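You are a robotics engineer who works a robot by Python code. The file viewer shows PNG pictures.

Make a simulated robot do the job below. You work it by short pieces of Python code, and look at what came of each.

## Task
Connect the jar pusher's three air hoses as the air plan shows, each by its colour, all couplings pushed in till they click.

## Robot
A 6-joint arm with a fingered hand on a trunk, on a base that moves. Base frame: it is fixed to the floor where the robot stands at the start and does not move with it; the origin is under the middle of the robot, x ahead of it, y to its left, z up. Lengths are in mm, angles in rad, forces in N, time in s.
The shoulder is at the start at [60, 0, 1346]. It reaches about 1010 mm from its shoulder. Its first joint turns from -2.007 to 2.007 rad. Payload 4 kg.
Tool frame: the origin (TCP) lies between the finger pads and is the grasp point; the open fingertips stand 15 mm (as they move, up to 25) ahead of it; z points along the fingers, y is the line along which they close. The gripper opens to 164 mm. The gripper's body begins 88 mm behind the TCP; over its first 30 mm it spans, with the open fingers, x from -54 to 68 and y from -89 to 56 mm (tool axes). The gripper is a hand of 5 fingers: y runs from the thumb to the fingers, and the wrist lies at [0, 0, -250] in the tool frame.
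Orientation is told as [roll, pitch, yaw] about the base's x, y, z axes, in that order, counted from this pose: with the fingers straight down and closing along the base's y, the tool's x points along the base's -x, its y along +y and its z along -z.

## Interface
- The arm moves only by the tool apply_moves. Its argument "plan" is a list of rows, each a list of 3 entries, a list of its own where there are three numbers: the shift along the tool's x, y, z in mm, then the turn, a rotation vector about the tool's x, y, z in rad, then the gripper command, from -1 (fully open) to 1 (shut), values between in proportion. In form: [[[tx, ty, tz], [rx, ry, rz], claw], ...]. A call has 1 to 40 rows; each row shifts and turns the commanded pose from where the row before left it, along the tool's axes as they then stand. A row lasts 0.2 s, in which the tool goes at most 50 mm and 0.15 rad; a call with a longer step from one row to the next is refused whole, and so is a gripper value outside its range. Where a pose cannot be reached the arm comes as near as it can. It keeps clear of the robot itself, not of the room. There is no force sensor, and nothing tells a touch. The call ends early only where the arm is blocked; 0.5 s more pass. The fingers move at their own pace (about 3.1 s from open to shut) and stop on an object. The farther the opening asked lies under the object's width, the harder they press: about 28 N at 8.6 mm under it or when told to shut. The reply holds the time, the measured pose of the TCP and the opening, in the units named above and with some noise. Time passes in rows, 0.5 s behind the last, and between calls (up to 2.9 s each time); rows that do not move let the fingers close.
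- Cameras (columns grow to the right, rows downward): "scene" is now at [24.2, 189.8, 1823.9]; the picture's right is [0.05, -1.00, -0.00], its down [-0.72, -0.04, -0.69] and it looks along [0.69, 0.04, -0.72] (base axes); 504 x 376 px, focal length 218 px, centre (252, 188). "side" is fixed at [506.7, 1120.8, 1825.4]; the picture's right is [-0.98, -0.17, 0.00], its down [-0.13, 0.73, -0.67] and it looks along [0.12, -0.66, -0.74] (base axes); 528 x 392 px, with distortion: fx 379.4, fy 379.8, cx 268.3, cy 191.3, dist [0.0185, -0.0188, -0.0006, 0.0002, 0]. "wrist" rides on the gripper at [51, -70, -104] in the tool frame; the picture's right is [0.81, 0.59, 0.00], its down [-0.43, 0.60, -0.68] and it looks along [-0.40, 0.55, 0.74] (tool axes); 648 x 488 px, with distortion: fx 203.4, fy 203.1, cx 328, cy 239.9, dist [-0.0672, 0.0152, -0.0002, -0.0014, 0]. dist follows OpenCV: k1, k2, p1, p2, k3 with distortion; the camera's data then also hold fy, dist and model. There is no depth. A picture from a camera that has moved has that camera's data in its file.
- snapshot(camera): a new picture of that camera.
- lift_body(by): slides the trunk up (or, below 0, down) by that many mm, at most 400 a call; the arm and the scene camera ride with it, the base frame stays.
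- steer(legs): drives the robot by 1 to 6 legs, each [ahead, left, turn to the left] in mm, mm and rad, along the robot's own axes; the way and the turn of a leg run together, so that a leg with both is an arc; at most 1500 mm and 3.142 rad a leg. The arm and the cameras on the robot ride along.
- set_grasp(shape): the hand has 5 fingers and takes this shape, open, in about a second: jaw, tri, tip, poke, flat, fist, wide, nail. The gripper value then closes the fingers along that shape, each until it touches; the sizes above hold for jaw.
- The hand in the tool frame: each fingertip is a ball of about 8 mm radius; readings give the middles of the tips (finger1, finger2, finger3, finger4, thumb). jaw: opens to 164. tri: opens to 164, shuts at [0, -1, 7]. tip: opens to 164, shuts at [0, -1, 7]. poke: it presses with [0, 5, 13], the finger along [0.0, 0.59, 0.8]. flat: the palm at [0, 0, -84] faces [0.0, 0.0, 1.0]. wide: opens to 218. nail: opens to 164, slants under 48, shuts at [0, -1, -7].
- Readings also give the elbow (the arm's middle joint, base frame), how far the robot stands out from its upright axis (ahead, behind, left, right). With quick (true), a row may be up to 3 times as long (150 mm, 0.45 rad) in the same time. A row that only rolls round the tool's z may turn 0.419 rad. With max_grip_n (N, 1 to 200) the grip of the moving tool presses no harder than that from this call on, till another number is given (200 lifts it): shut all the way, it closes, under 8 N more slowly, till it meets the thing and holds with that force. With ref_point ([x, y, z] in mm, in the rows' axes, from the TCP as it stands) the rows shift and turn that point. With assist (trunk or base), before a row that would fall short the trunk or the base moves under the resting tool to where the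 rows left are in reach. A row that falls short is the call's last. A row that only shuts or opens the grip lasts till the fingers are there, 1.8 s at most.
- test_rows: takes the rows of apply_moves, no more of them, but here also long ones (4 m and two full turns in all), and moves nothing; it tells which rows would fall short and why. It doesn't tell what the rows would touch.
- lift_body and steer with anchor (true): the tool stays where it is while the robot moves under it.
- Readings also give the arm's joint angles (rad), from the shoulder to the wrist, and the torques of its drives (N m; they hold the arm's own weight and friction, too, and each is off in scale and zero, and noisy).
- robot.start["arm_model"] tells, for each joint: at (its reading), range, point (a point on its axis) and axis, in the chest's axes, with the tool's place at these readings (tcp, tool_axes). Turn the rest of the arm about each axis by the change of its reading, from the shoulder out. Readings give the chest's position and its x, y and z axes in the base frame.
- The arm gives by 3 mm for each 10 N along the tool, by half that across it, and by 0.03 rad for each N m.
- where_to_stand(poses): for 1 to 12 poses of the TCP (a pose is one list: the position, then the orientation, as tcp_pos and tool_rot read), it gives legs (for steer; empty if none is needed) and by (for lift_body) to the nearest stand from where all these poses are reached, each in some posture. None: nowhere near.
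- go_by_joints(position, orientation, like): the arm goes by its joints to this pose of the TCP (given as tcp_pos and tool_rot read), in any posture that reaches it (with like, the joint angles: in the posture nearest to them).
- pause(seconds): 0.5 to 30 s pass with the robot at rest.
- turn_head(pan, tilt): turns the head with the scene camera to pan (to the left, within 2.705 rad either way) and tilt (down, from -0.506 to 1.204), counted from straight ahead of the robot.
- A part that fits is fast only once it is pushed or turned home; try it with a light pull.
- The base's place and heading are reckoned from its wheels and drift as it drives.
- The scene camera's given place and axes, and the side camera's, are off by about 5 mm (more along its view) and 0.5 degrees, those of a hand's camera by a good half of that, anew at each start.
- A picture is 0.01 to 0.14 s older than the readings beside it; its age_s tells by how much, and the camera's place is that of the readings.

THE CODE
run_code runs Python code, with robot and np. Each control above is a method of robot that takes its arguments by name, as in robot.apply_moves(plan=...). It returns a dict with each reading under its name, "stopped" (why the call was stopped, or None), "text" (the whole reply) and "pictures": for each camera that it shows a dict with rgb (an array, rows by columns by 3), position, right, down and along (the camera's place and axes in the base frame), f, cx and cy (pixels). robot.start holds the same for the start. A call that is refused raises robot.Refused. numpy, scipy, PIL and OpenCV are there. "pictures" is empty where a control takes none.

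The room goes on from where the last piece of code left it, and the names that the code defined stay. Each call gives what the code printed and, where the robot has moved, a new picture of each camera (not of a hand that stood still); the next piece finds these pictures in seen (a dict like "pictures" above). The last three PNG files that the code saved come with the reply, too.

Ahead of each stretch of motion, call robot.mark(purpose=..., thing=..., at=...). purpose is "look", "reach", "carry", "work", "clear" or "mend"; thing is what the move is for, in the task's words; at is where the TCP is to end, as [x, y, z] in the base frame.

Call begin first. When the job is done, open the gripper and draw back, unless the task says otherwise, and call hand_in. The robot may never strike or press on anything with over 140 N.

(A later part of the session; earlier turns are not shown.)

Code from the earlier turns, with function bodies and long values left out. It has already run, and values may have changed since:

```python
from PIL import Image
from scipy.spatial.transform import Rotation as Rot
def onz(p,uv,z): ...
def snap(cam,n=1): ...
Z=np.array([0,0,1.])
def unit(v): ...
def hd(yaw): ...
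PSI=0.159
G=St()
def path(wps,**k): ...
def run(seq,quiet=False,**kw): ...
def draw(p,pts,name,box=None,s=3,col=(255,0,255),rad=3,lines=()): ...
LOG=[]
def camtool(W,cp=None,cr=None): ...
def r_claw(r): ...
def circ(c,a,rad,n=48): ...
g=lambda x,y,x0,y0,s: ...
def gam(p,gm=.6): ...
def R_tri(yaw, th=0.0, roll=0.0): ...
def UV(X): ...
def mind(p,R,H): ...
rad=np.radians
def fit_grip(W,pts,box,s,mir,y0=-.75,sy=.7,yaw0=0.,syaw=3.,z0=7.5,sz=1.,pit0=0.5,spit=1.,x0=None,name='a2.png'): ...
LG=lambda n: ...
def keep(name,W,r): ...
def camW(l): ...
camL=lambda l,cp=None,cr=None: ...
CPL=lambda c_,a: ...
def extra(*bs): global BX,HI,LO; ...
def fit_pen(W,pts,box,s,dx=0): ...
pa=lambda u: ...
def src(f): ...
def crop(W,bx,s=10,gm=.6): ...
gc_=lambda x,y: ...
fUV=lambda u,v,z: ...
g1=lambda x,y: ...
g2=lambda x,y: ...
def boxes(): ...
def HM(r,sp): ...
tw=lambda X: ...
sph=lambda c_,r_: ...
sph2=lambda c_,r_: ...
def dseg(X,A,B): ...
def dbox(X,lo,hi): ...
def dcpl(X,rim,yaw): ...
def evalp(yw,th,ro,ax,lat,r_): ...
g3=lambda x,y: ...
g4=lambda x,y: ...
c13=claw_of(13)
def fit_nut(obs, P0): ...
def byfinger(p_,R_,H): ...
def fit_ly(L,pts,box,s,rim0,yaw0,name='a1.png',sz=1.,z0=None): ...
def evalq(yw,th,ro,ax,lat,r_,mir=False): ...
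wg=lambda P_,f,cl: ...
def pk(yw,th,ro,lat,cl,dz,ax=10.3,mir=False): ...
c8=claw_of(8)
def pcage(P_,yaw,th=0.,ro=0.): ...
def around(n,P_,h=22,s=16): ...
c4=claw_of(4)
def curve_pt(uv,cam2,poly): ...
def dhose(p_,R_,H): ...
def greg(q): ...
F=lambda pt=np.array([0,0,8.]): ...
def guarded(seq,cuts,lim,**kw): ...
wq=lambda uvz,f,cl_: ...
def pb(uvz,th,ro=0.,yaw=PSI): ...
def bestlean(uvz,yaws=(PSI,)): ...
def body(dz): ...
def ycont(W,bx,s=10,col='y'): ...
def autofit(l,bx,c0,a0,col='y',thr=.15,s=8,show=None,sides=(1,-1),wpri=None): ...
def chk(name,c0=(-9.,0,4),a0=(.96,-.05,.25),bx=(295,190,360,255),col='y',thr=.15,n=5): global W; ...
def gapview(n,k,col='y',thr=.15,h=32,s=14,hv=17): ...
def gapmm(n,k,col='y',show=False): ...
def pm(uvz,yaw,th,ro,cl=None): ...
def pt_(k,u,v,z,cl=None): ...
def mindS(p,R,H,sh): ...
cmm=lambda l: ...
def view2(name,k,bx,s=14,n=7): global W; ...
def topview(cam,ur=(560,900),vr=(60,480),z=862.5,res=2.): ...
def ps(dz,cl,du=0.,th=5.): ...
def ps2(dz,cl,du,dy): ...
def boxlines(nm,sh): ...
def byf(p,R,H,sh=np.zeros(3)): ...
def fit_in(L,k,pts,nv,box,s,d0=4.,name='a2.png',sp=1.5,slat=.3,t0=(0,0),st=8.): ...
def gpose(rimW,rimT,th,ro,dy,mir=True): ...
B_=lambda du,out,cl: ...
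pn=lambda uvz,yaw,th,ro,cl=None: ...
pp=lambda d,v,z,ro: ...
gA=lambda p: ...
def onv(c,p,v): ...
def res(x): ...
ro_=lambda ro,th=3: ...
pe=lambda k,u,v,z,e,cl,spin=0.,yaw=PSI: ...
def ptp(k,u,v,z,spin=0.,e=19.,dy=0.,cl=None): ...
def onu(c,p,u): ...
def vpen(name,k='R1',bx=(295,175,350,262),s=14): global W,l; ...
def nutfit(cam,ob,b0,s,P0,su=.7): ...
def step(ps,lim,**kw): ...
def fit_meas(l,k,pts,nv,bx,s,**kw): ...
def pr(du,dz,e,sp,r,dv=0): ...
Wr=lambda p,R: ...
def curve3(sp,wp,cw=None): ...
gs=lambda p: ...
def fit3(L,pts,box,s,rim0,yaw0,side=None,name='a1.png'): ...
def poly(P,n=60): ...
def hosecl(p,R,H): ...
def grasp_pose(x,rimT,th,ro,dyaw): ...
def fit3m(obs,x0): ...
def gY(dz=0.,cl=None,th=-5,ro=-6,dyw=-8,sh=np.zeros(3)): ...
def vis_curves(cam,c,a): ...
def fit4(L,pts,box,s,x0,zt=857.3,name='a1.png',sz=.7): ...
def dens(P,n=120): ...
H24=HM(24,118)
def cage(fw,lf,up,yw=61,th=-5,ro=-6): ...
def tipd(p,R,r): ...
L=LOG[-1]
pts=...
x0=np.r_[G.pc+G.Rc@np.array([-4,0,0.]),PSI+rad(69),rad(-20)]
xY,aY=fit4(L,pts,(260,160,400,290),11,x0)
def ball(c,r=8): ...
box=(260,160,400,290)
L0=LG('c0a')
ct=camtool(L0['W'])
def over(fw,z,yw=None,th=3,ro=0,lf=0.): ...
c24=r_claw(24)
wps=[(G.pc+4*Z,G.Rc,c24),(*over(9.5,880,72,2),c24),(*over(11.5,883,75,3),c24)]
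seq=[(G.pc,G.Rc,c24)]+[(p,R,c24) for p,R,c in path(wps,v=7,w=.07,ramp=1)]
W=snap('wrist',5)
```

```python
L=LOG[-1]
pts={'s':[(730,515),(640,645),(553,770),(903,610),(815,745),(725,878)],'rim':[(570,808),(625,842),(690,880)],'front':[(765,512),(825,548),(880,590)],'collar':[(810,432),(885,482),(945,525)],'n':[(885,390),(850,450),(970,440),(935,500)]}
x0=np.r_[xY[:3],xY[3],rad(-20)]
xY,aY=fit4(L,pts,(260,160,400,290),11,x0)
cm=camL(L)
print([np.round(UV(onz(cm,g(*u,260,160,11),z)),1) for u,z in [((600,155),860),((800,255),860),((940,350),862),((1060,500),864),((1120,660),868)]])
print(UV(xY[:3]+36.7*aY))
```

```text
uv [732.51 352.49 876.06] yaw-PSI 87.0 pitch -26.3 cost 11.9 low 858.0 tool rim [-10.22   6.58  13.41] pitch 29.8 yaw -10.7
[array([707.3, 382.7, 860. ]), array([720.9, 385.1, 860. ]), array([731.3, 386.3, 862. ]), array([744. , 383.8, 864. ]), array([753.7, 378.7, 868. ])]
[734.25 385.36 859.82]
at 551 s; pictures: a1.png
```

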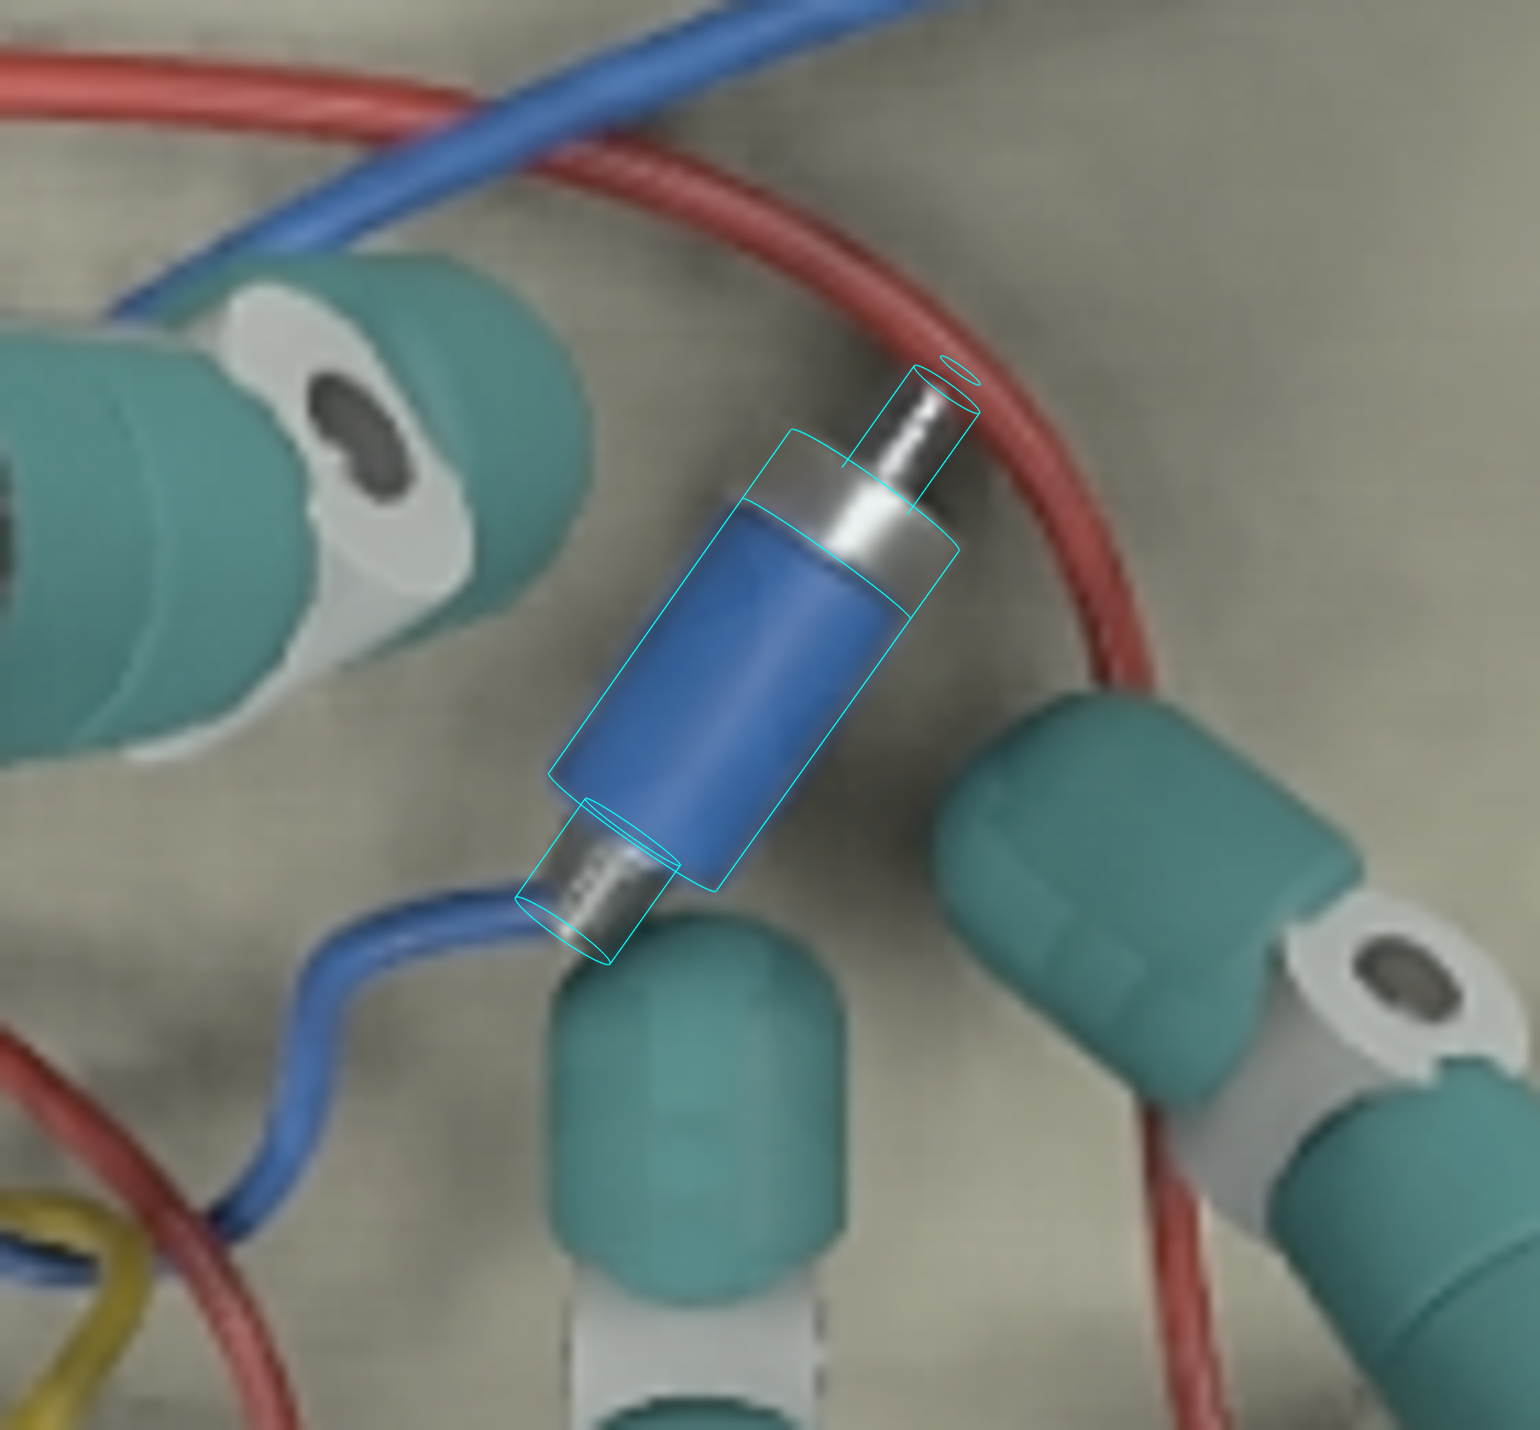

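```python
cg=r_claw(15.6)
seq=path([(*over(11.3,884,84,3),G.claw)],v=5,w=.06,ramp=1)
seq=[(p,R,G.claw if i<1 else cg) for i,(p,R,c) in enumerate(seq)]+[(*seq[-1][:2],cg)]
print(len(seq))
run(seq)
W=snap('wrist',1); W=snap('wrist',5); keep('c0d',W,G.r); print(F())
Image.fromarray(crop(W,(260,160,400,290),11,.7)).save('a1.png')
```

```text
5
t 552.4 p [669.5 477.6 894.4] err [2.2 2.7 3.4] rot err mrad [-9.3 -1.5 -1.5] open 15.6
 tips [[112.7, -35.9, -10.1], [7.8, 11.3, 5.8], [-7.9, 11.1, 6.4], [-112.6, -35.8, -9.7], [0.5, -12.8, 5.5]]
 q [-0.719, 0.532, 0.0, 2.084, 0.072, 0.497, 0.6] tau [0.71, -20.06, 1.43, -5.15, 0.08, -0.22, -0.25]
[-0.1  -0.14  1.12]
at 552 s; pictures: scene, wrist, side, a1.png
```

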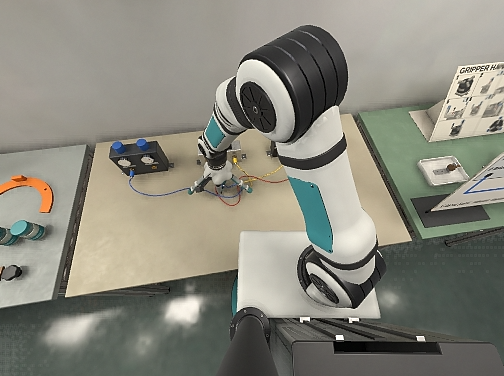

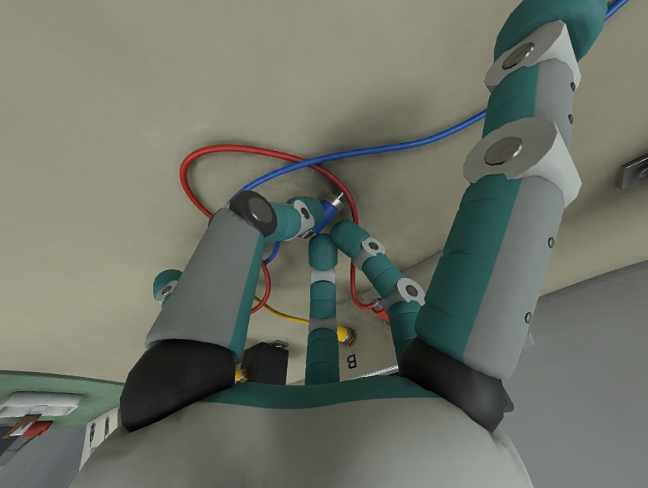

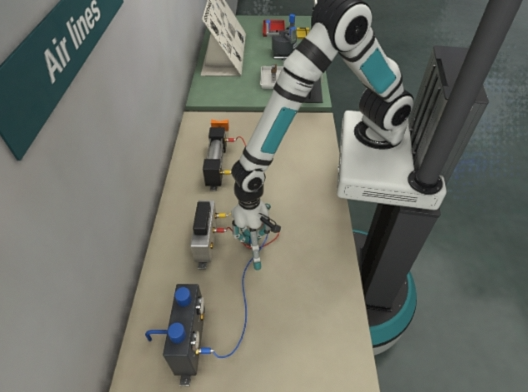

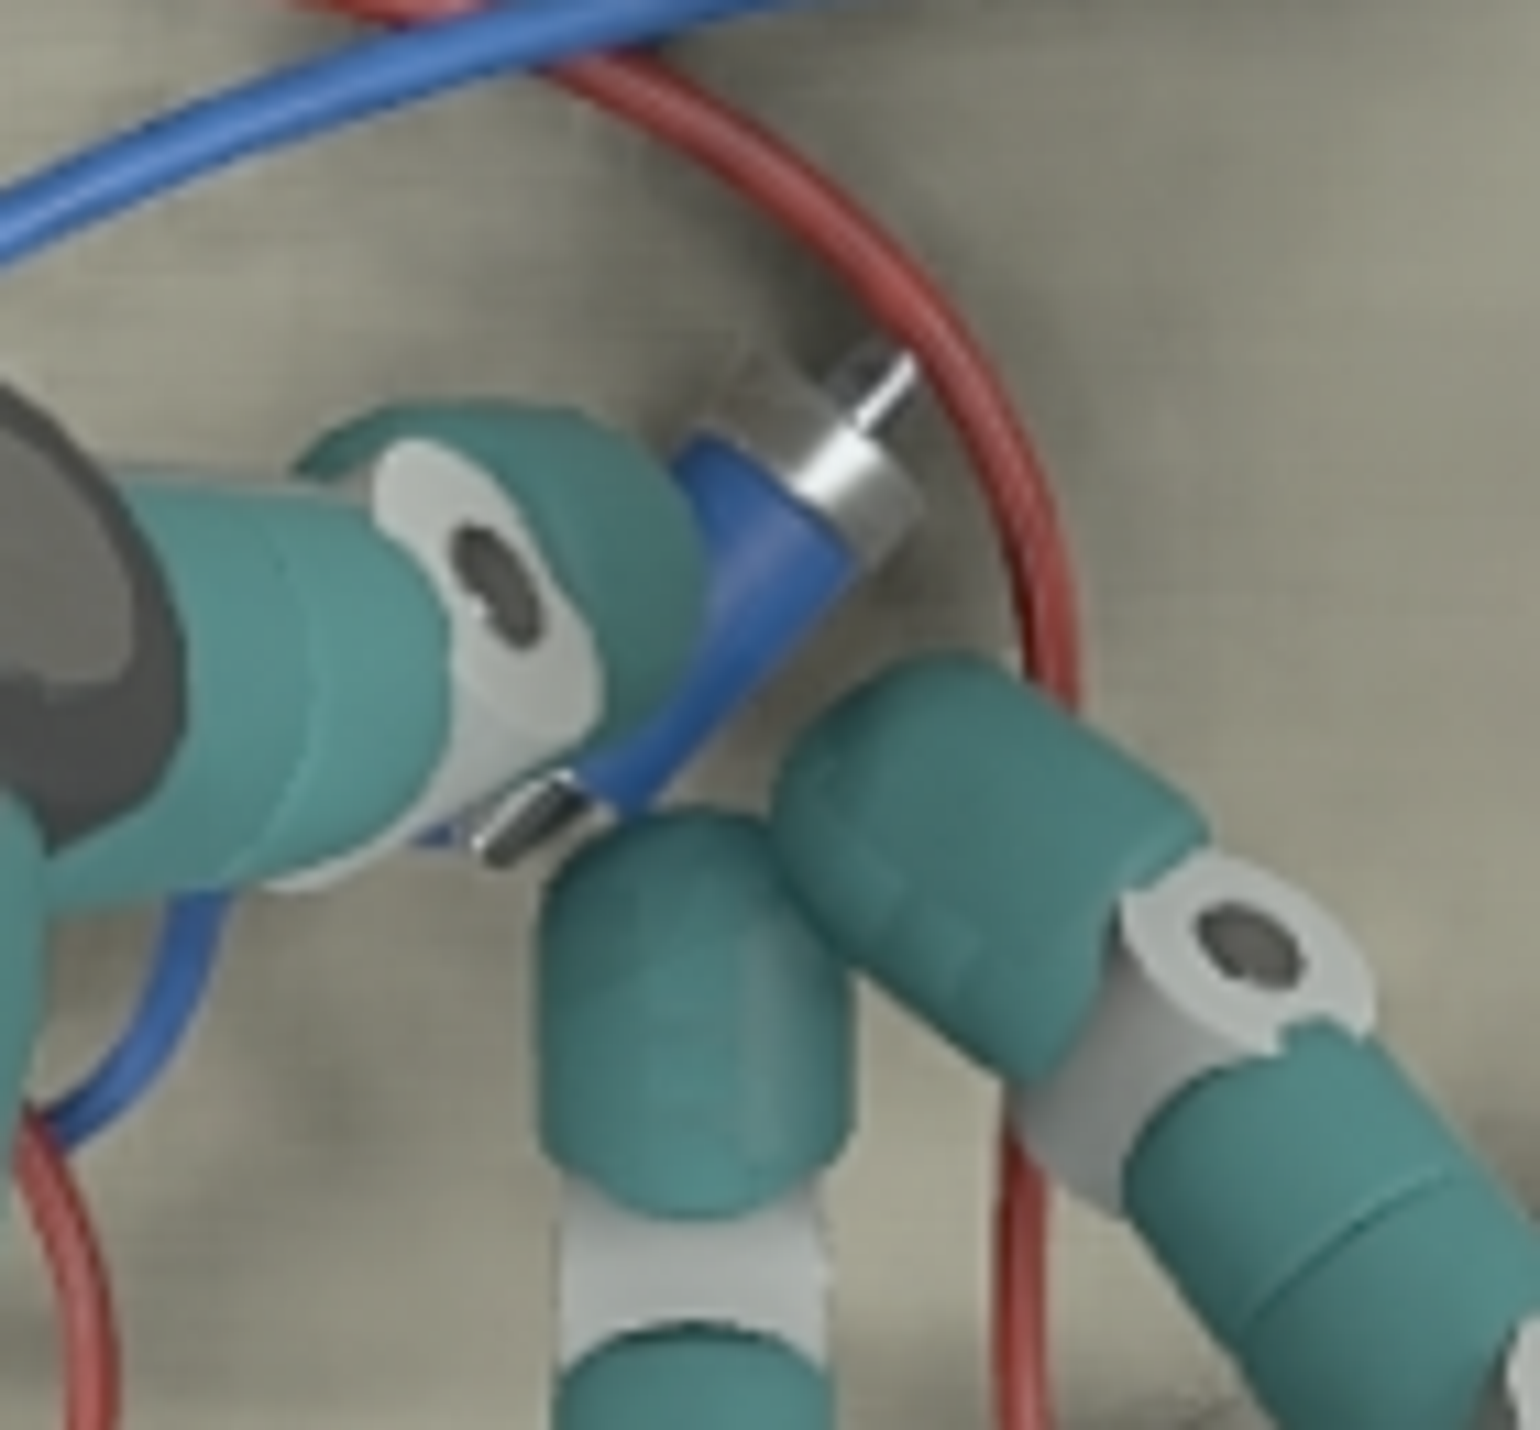

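```python
L=LOG[-1]
pts={'s':[(690,440),(855,562),(750,690),(650,800)],'rim':[(590,785),(620,810)],'front':[(725,440),(790,490),(840,538)],'collar':[(785,368),(850,425),(905,480)],'n':[(858,345),(825,380),(930,400),(895,445)]}
x0=np.r_[xY[:3],xY[3],rad(-20)]
xY,aY=fit4(L,pts,(260,160,400,290),11,x0)
at=G.Rc.T@aY; rt=G.Rc.T@(xY[:3]-G.pc); print([np.round(rt+at*s,1) for s in(0,3,11,19)])
```

```text
uv [732.65 353.19 874.52] yaw-PSI 89.3 pitch -23.6 cost 3.6 low 857.5 tool rim [-11.06  -0.35  15.91] pitch 26.7 yaw -4.9
[array([-11.1,  -0.4,  15.9]), array([-8.4, -0.6, 17.3]), array([-1.3, -1.3, 20.8]), array([ 5.9, -2. , 24.4])]
at 552 s; pictures: a1.png
```

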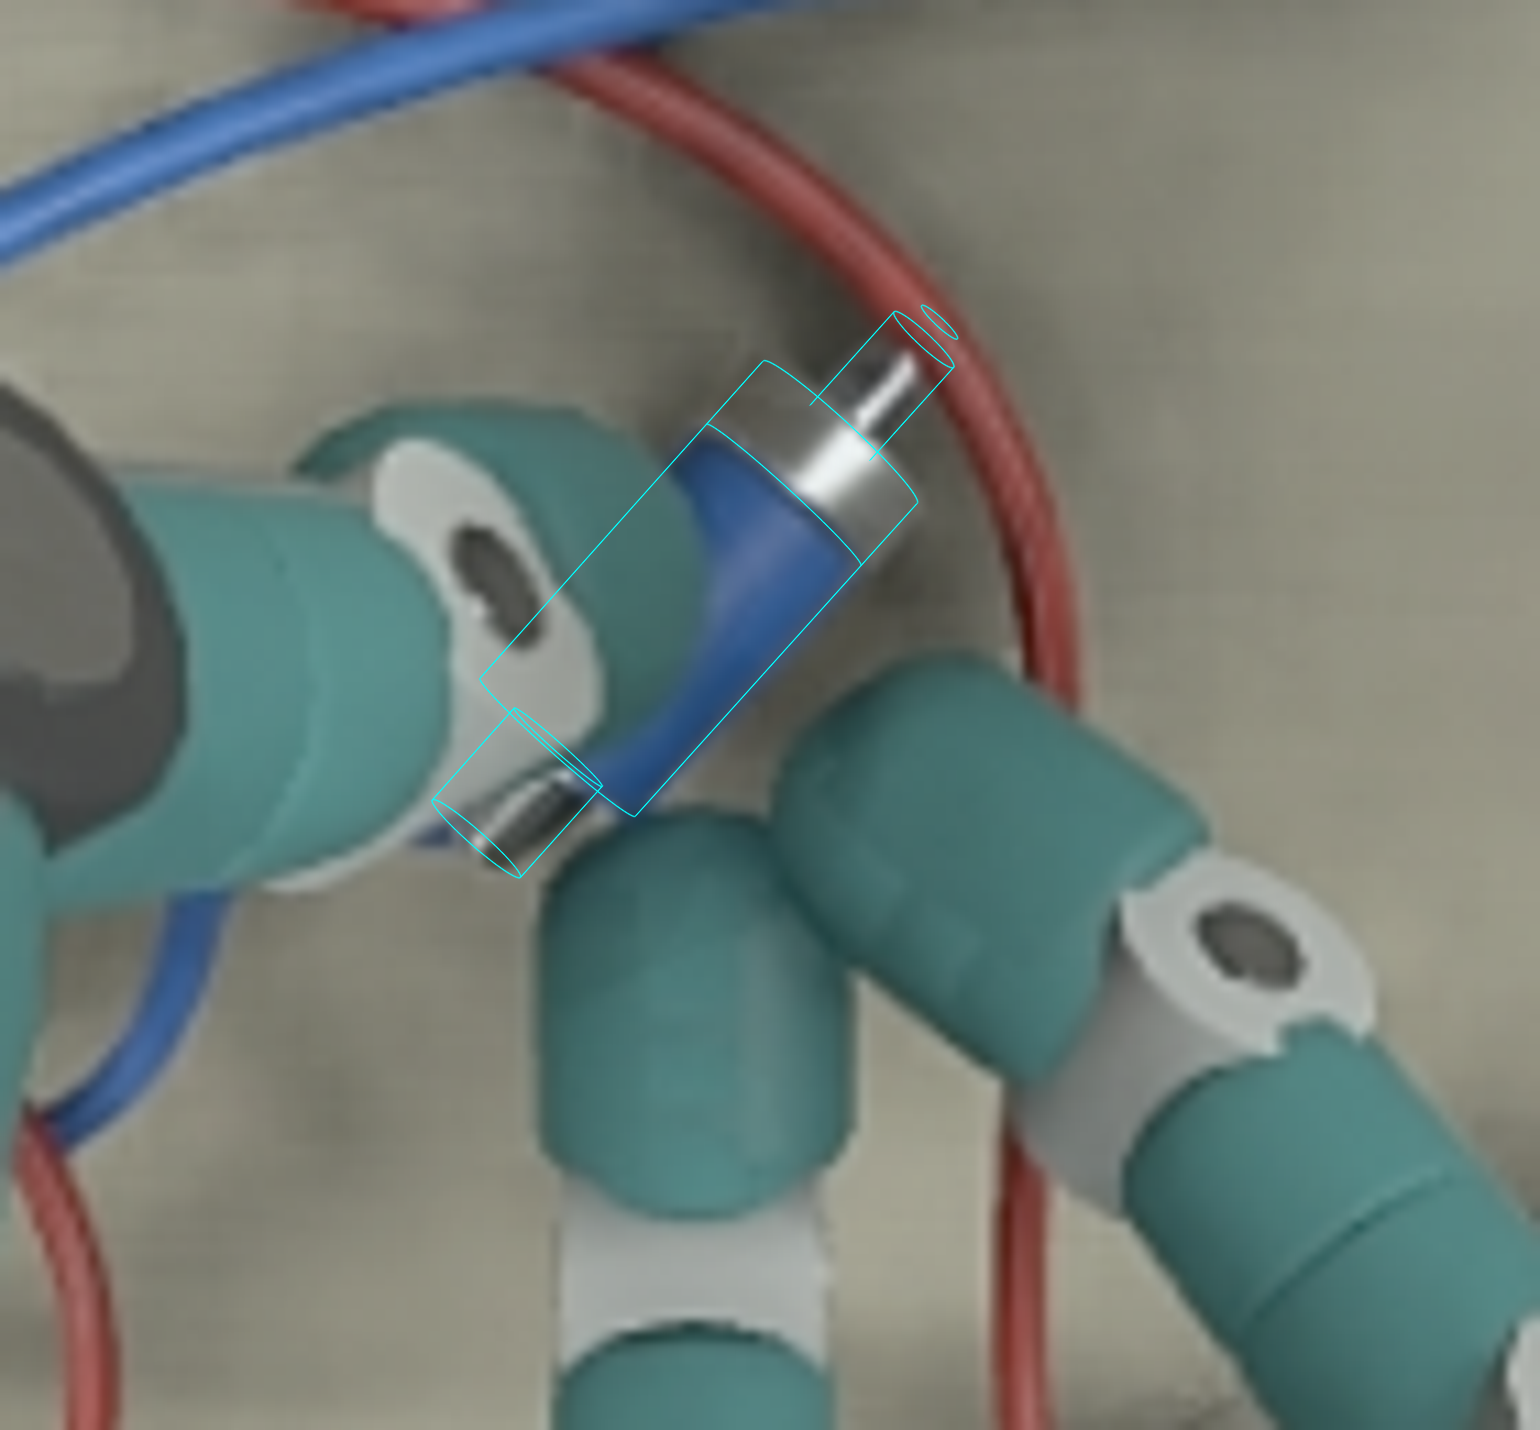

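```python
R2=Rot.from_rotvec(Z*rad(2)).as_matrix()@G.Rc
seq=path([(G.pc-12.5*Z,R2,G.claw)],v=4,w=.06,ramp=1); print(len(seq))
run(seq)
W=snap('wrist',1); W=snap('wrist',5); keep('c0e',W,G.r); print(F())
Image.fromarray(crop(W,(260,160,400,290),11,.7)).save('a1.png')
```

```text
5
t 553.8 p [668.7 474.3 882.8] err [ 1.4 -0.6  4.3] rot err mrad [-4.4  0.6 -1.3] open 15.0
 tips [[112.5, -36.3, -10.5], [8.6, 13.0, 5.3], [-9.5, 12.0, 6.8], [-113.4, -36.6, -11.5], [-0.3, -16.2, 7.4]]
 q [-0.716, 0.56, 0.0, 2.08, 0.087, 0.473, 0.552] tau [0.62, -19.41, 0.89, -4.26, 0.15, -0.22, -0.25]
[-0.3   0.28 -1.35]
at 554 s; pictures: scene, wrist, side, a1.png
```

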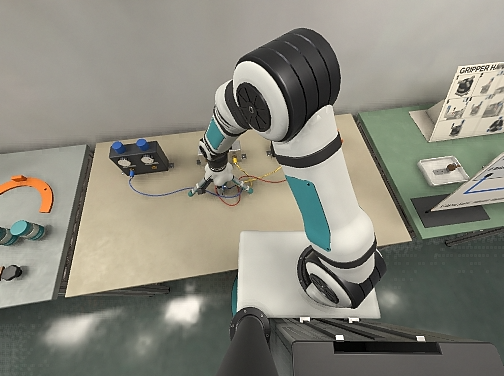

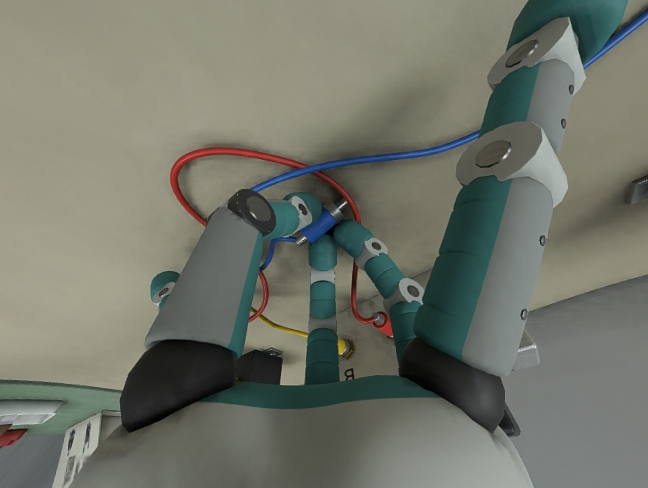

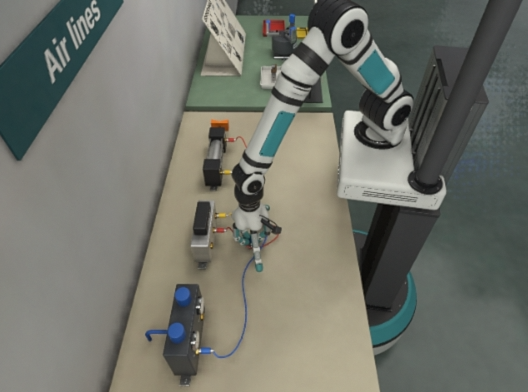

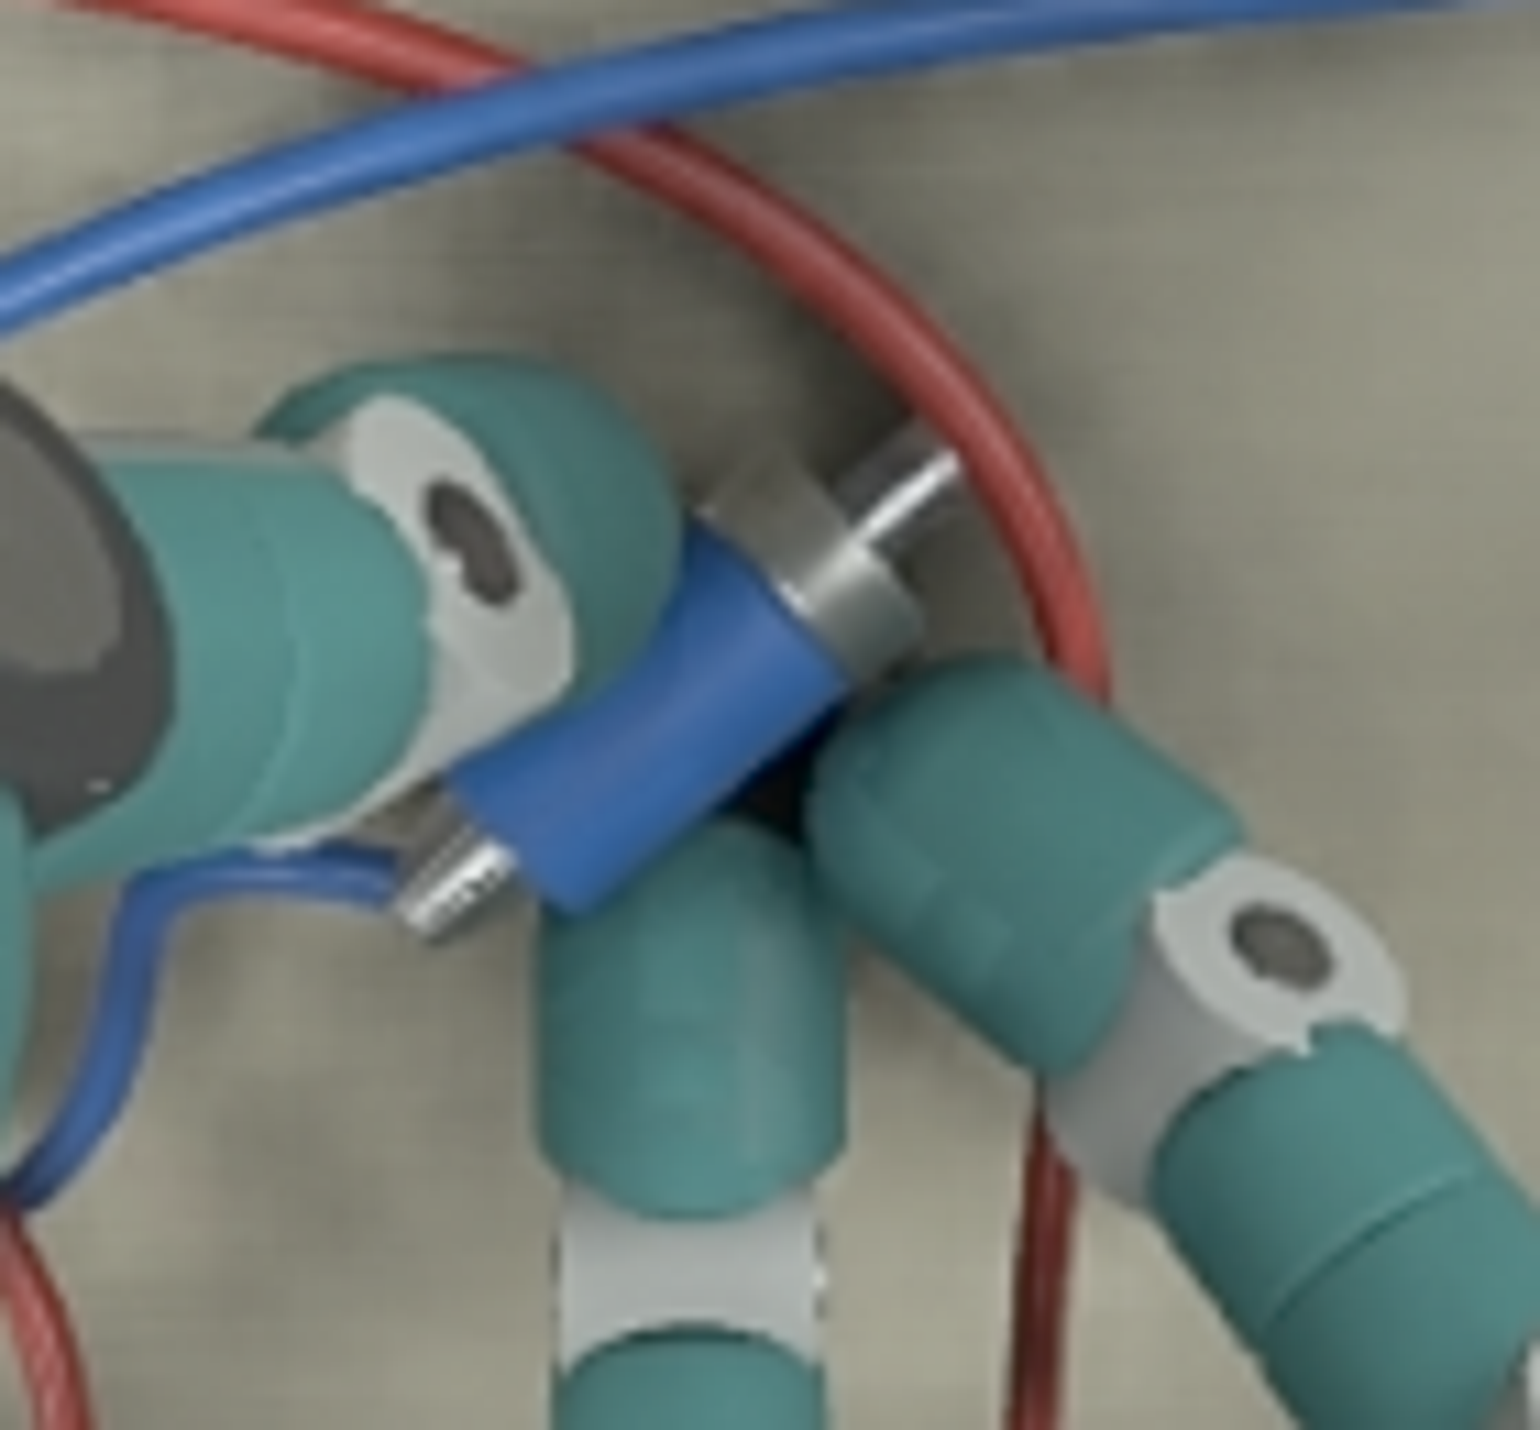

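```python
L=LOG[-1]
pts={'s':[(685,520),(445,775),(848,700),(720,805),(590,905)],'rim':[(465,812),(515,862),(555,900)],'front':[(720,530),(780,595),(830,660)],'collar':[(795,455),(855,535),(905,600)],'n':[(900,435),(845,485),(955,500),(900,548)]}
x0=np.r_[xY[:3],xY[3],rad(-10)]
xY,aY=fit4(L,pts,(260,160,400,290),11,x0)
at=G.Rc.T@aY; rt=G.Rc.T@(xY[:3]-G.pc); print([np.round(rt+at*s,1) for s in(0,3,11,19)])
print(fit_grip(L['W'],pts,(260,160,400,290),11,False,y0=-1.8,sy=.7,z0=7,sz=5,pit0=15,spit=20,syaw=10))
```

```text
uv [730.63 352.05 872.83] yaw-PSI 86.5 pitch -19.4 cost 13.7 low 857.5 tool rim [-11.75  -2.64   5.05] pitch 22.4 yaw -0.5
[array([-11.8,  -2.6,   5. ]), array([-9. , -2.7,  6.2]), array([-1.6, -2.7,  9.2]), array([ 5.8, -2.8, 12.3])]
rim [-11.93  -2.28   5.57] pitch 21.8 yaw -1.0 tip [22.15 -2.91 19.17] rms px 0.62
(array([22.15, -2.91, 19.17]), array([ 0.93, -0.02,  0.37]))
at 554 s; pictures: a1.png, a2.png
```

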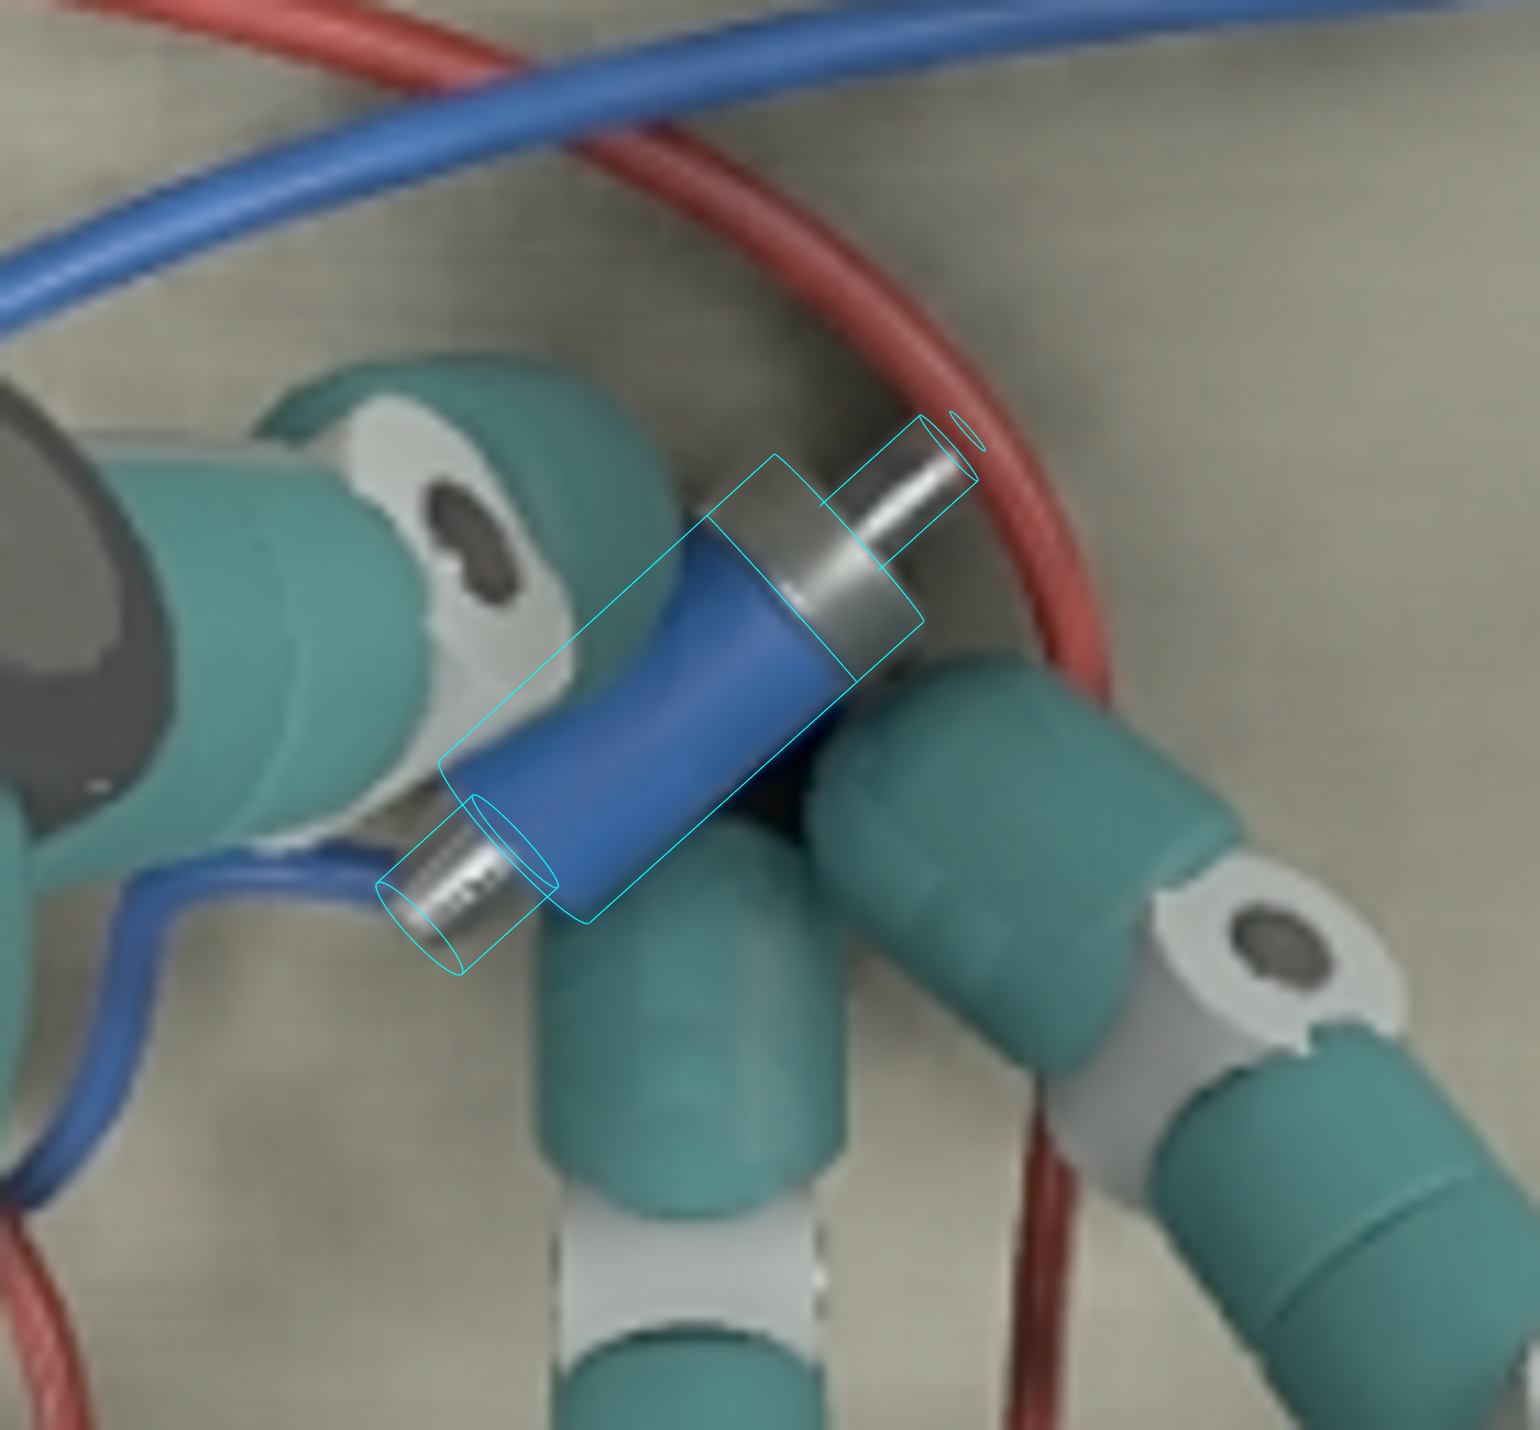

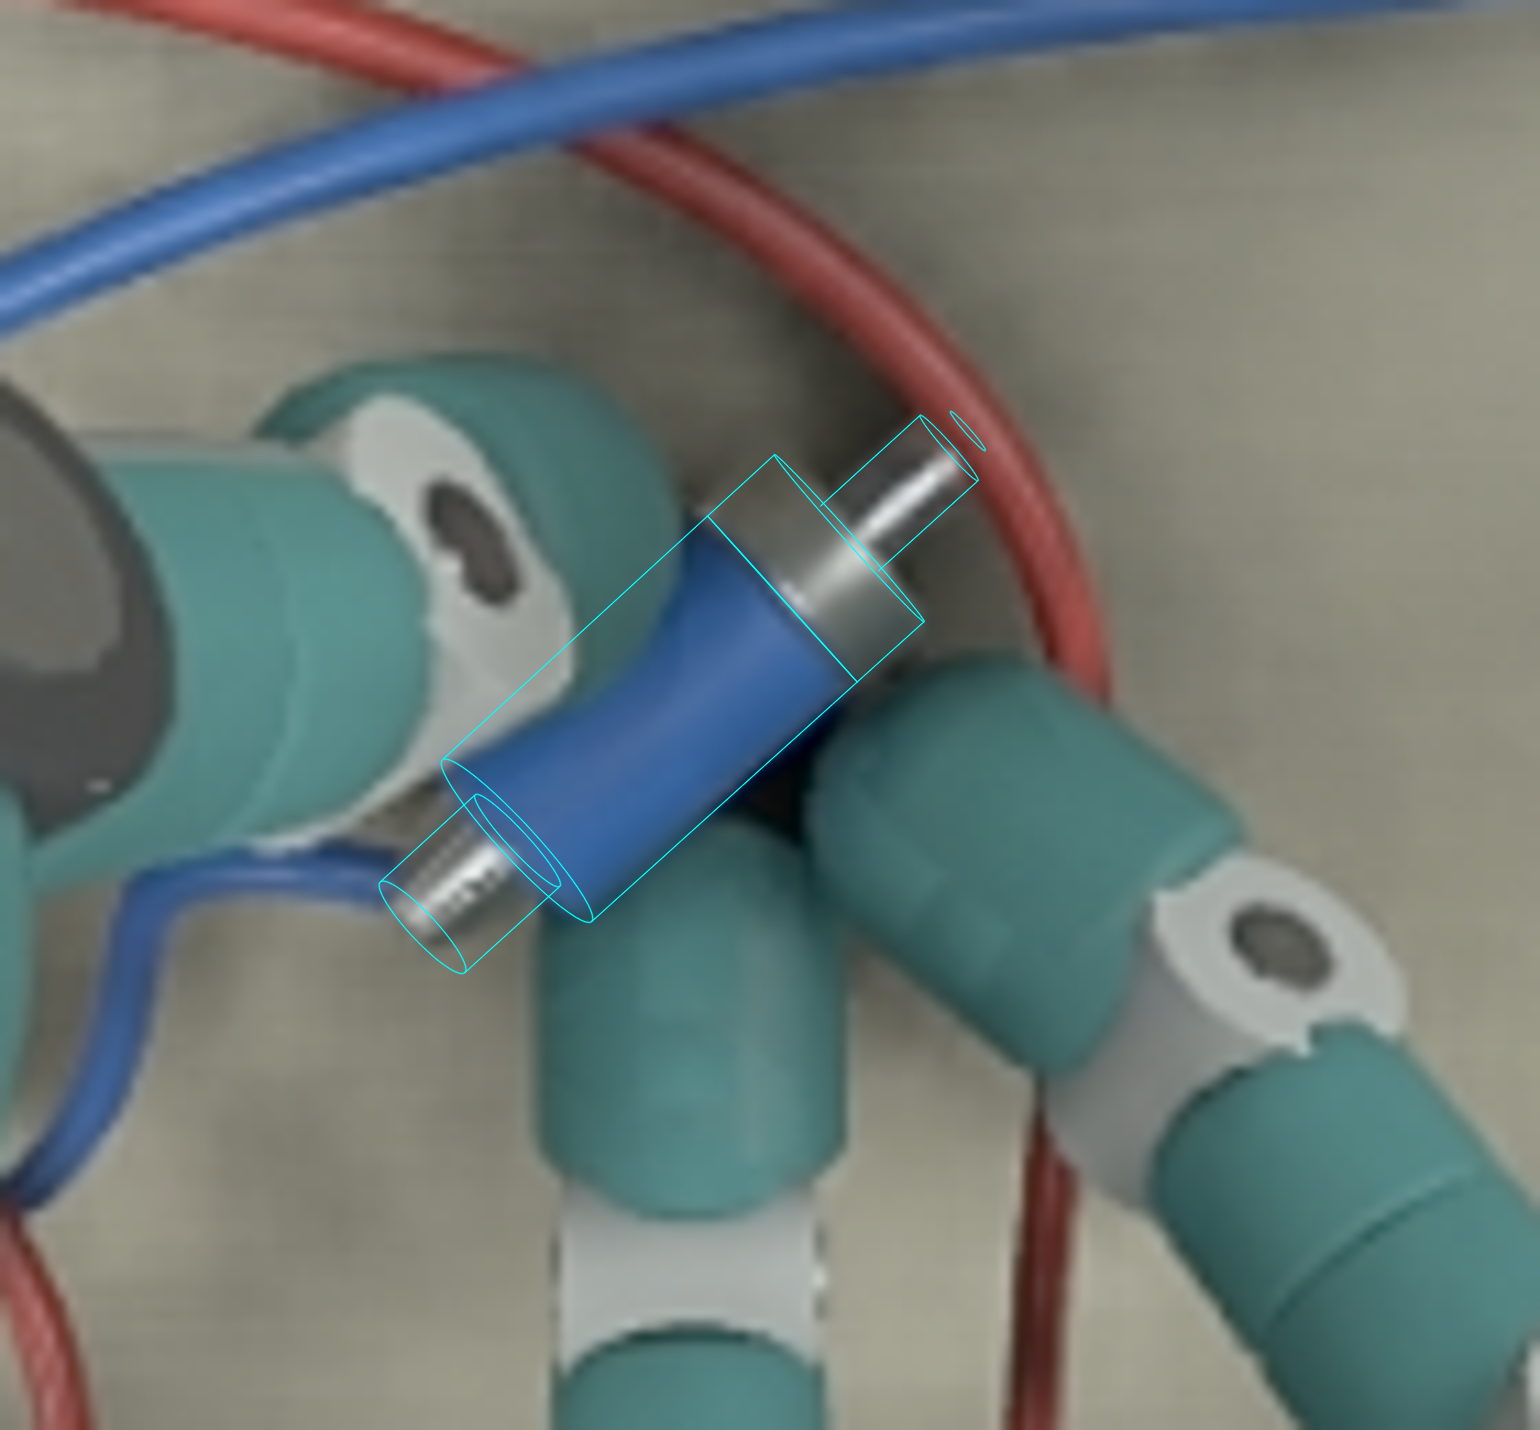

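```python
piv=np.array([-8.,0,7]); P0=G.pc+G.Rc@piv
R2=R_tri(PSI+rad(86),rad(-6.5),0); p2=P0-3.2*Z-R2@piv
print(mind(p2,R2,HM(16,118)),UV(p2+R2@np.array([112.7,-36,-10.5])),hosecl(p2,R2,HM(16,118)))
cm=camL(LOG[-1]); print([np.round(UV(onz(cm,u,860)),0) for u in [(400,156),(440,149),(475,136),(590,62)]])
seq=path([(p2,R2,G.claw)],v=4,w=.05,ramp=1); print(len(seq))
run(seq)
W=snap('wrist',1); W=snap('wrist',5); keep('c0f',W,G.r); print(F())
Image.fromarray(crop(W,(260,160,400,290),11,.7)).save('a1.png')
```

```text
(np.float64(-2.195368377448517), 'f2/table') [706.12 479.82 871.61] {'redA': ('f2', -7.8)}
[array([731., 427., 860.]), array([742., 447., 860.]), array([748., 467., 860.]), array([750., 520., 860.])]
5
t 555.0 p [669.2 477.1 879.3] err [2.  1.  5.4] rot err mrad [-2.9  3.7 -4.8] open 14.6
 tips [[112.5, -36.3, -10.5], [8.6, 13.0, 5.3], [-9.5, 12.9, 6.9], [-113.4, -36.6, -11.5], [-0.3, -16.2, 7.4]]
 q [-0.785, 0.618, 0.0, 1.993, -0.15, 0.609, 0.824] tau [-0.1, -20.33, 0.81, -4.62, -0.08, -0.07, -0.18]
[-0.16 -0.   -0.98]
at 555 s; pictures: scene, wrist, side, a1.png
```

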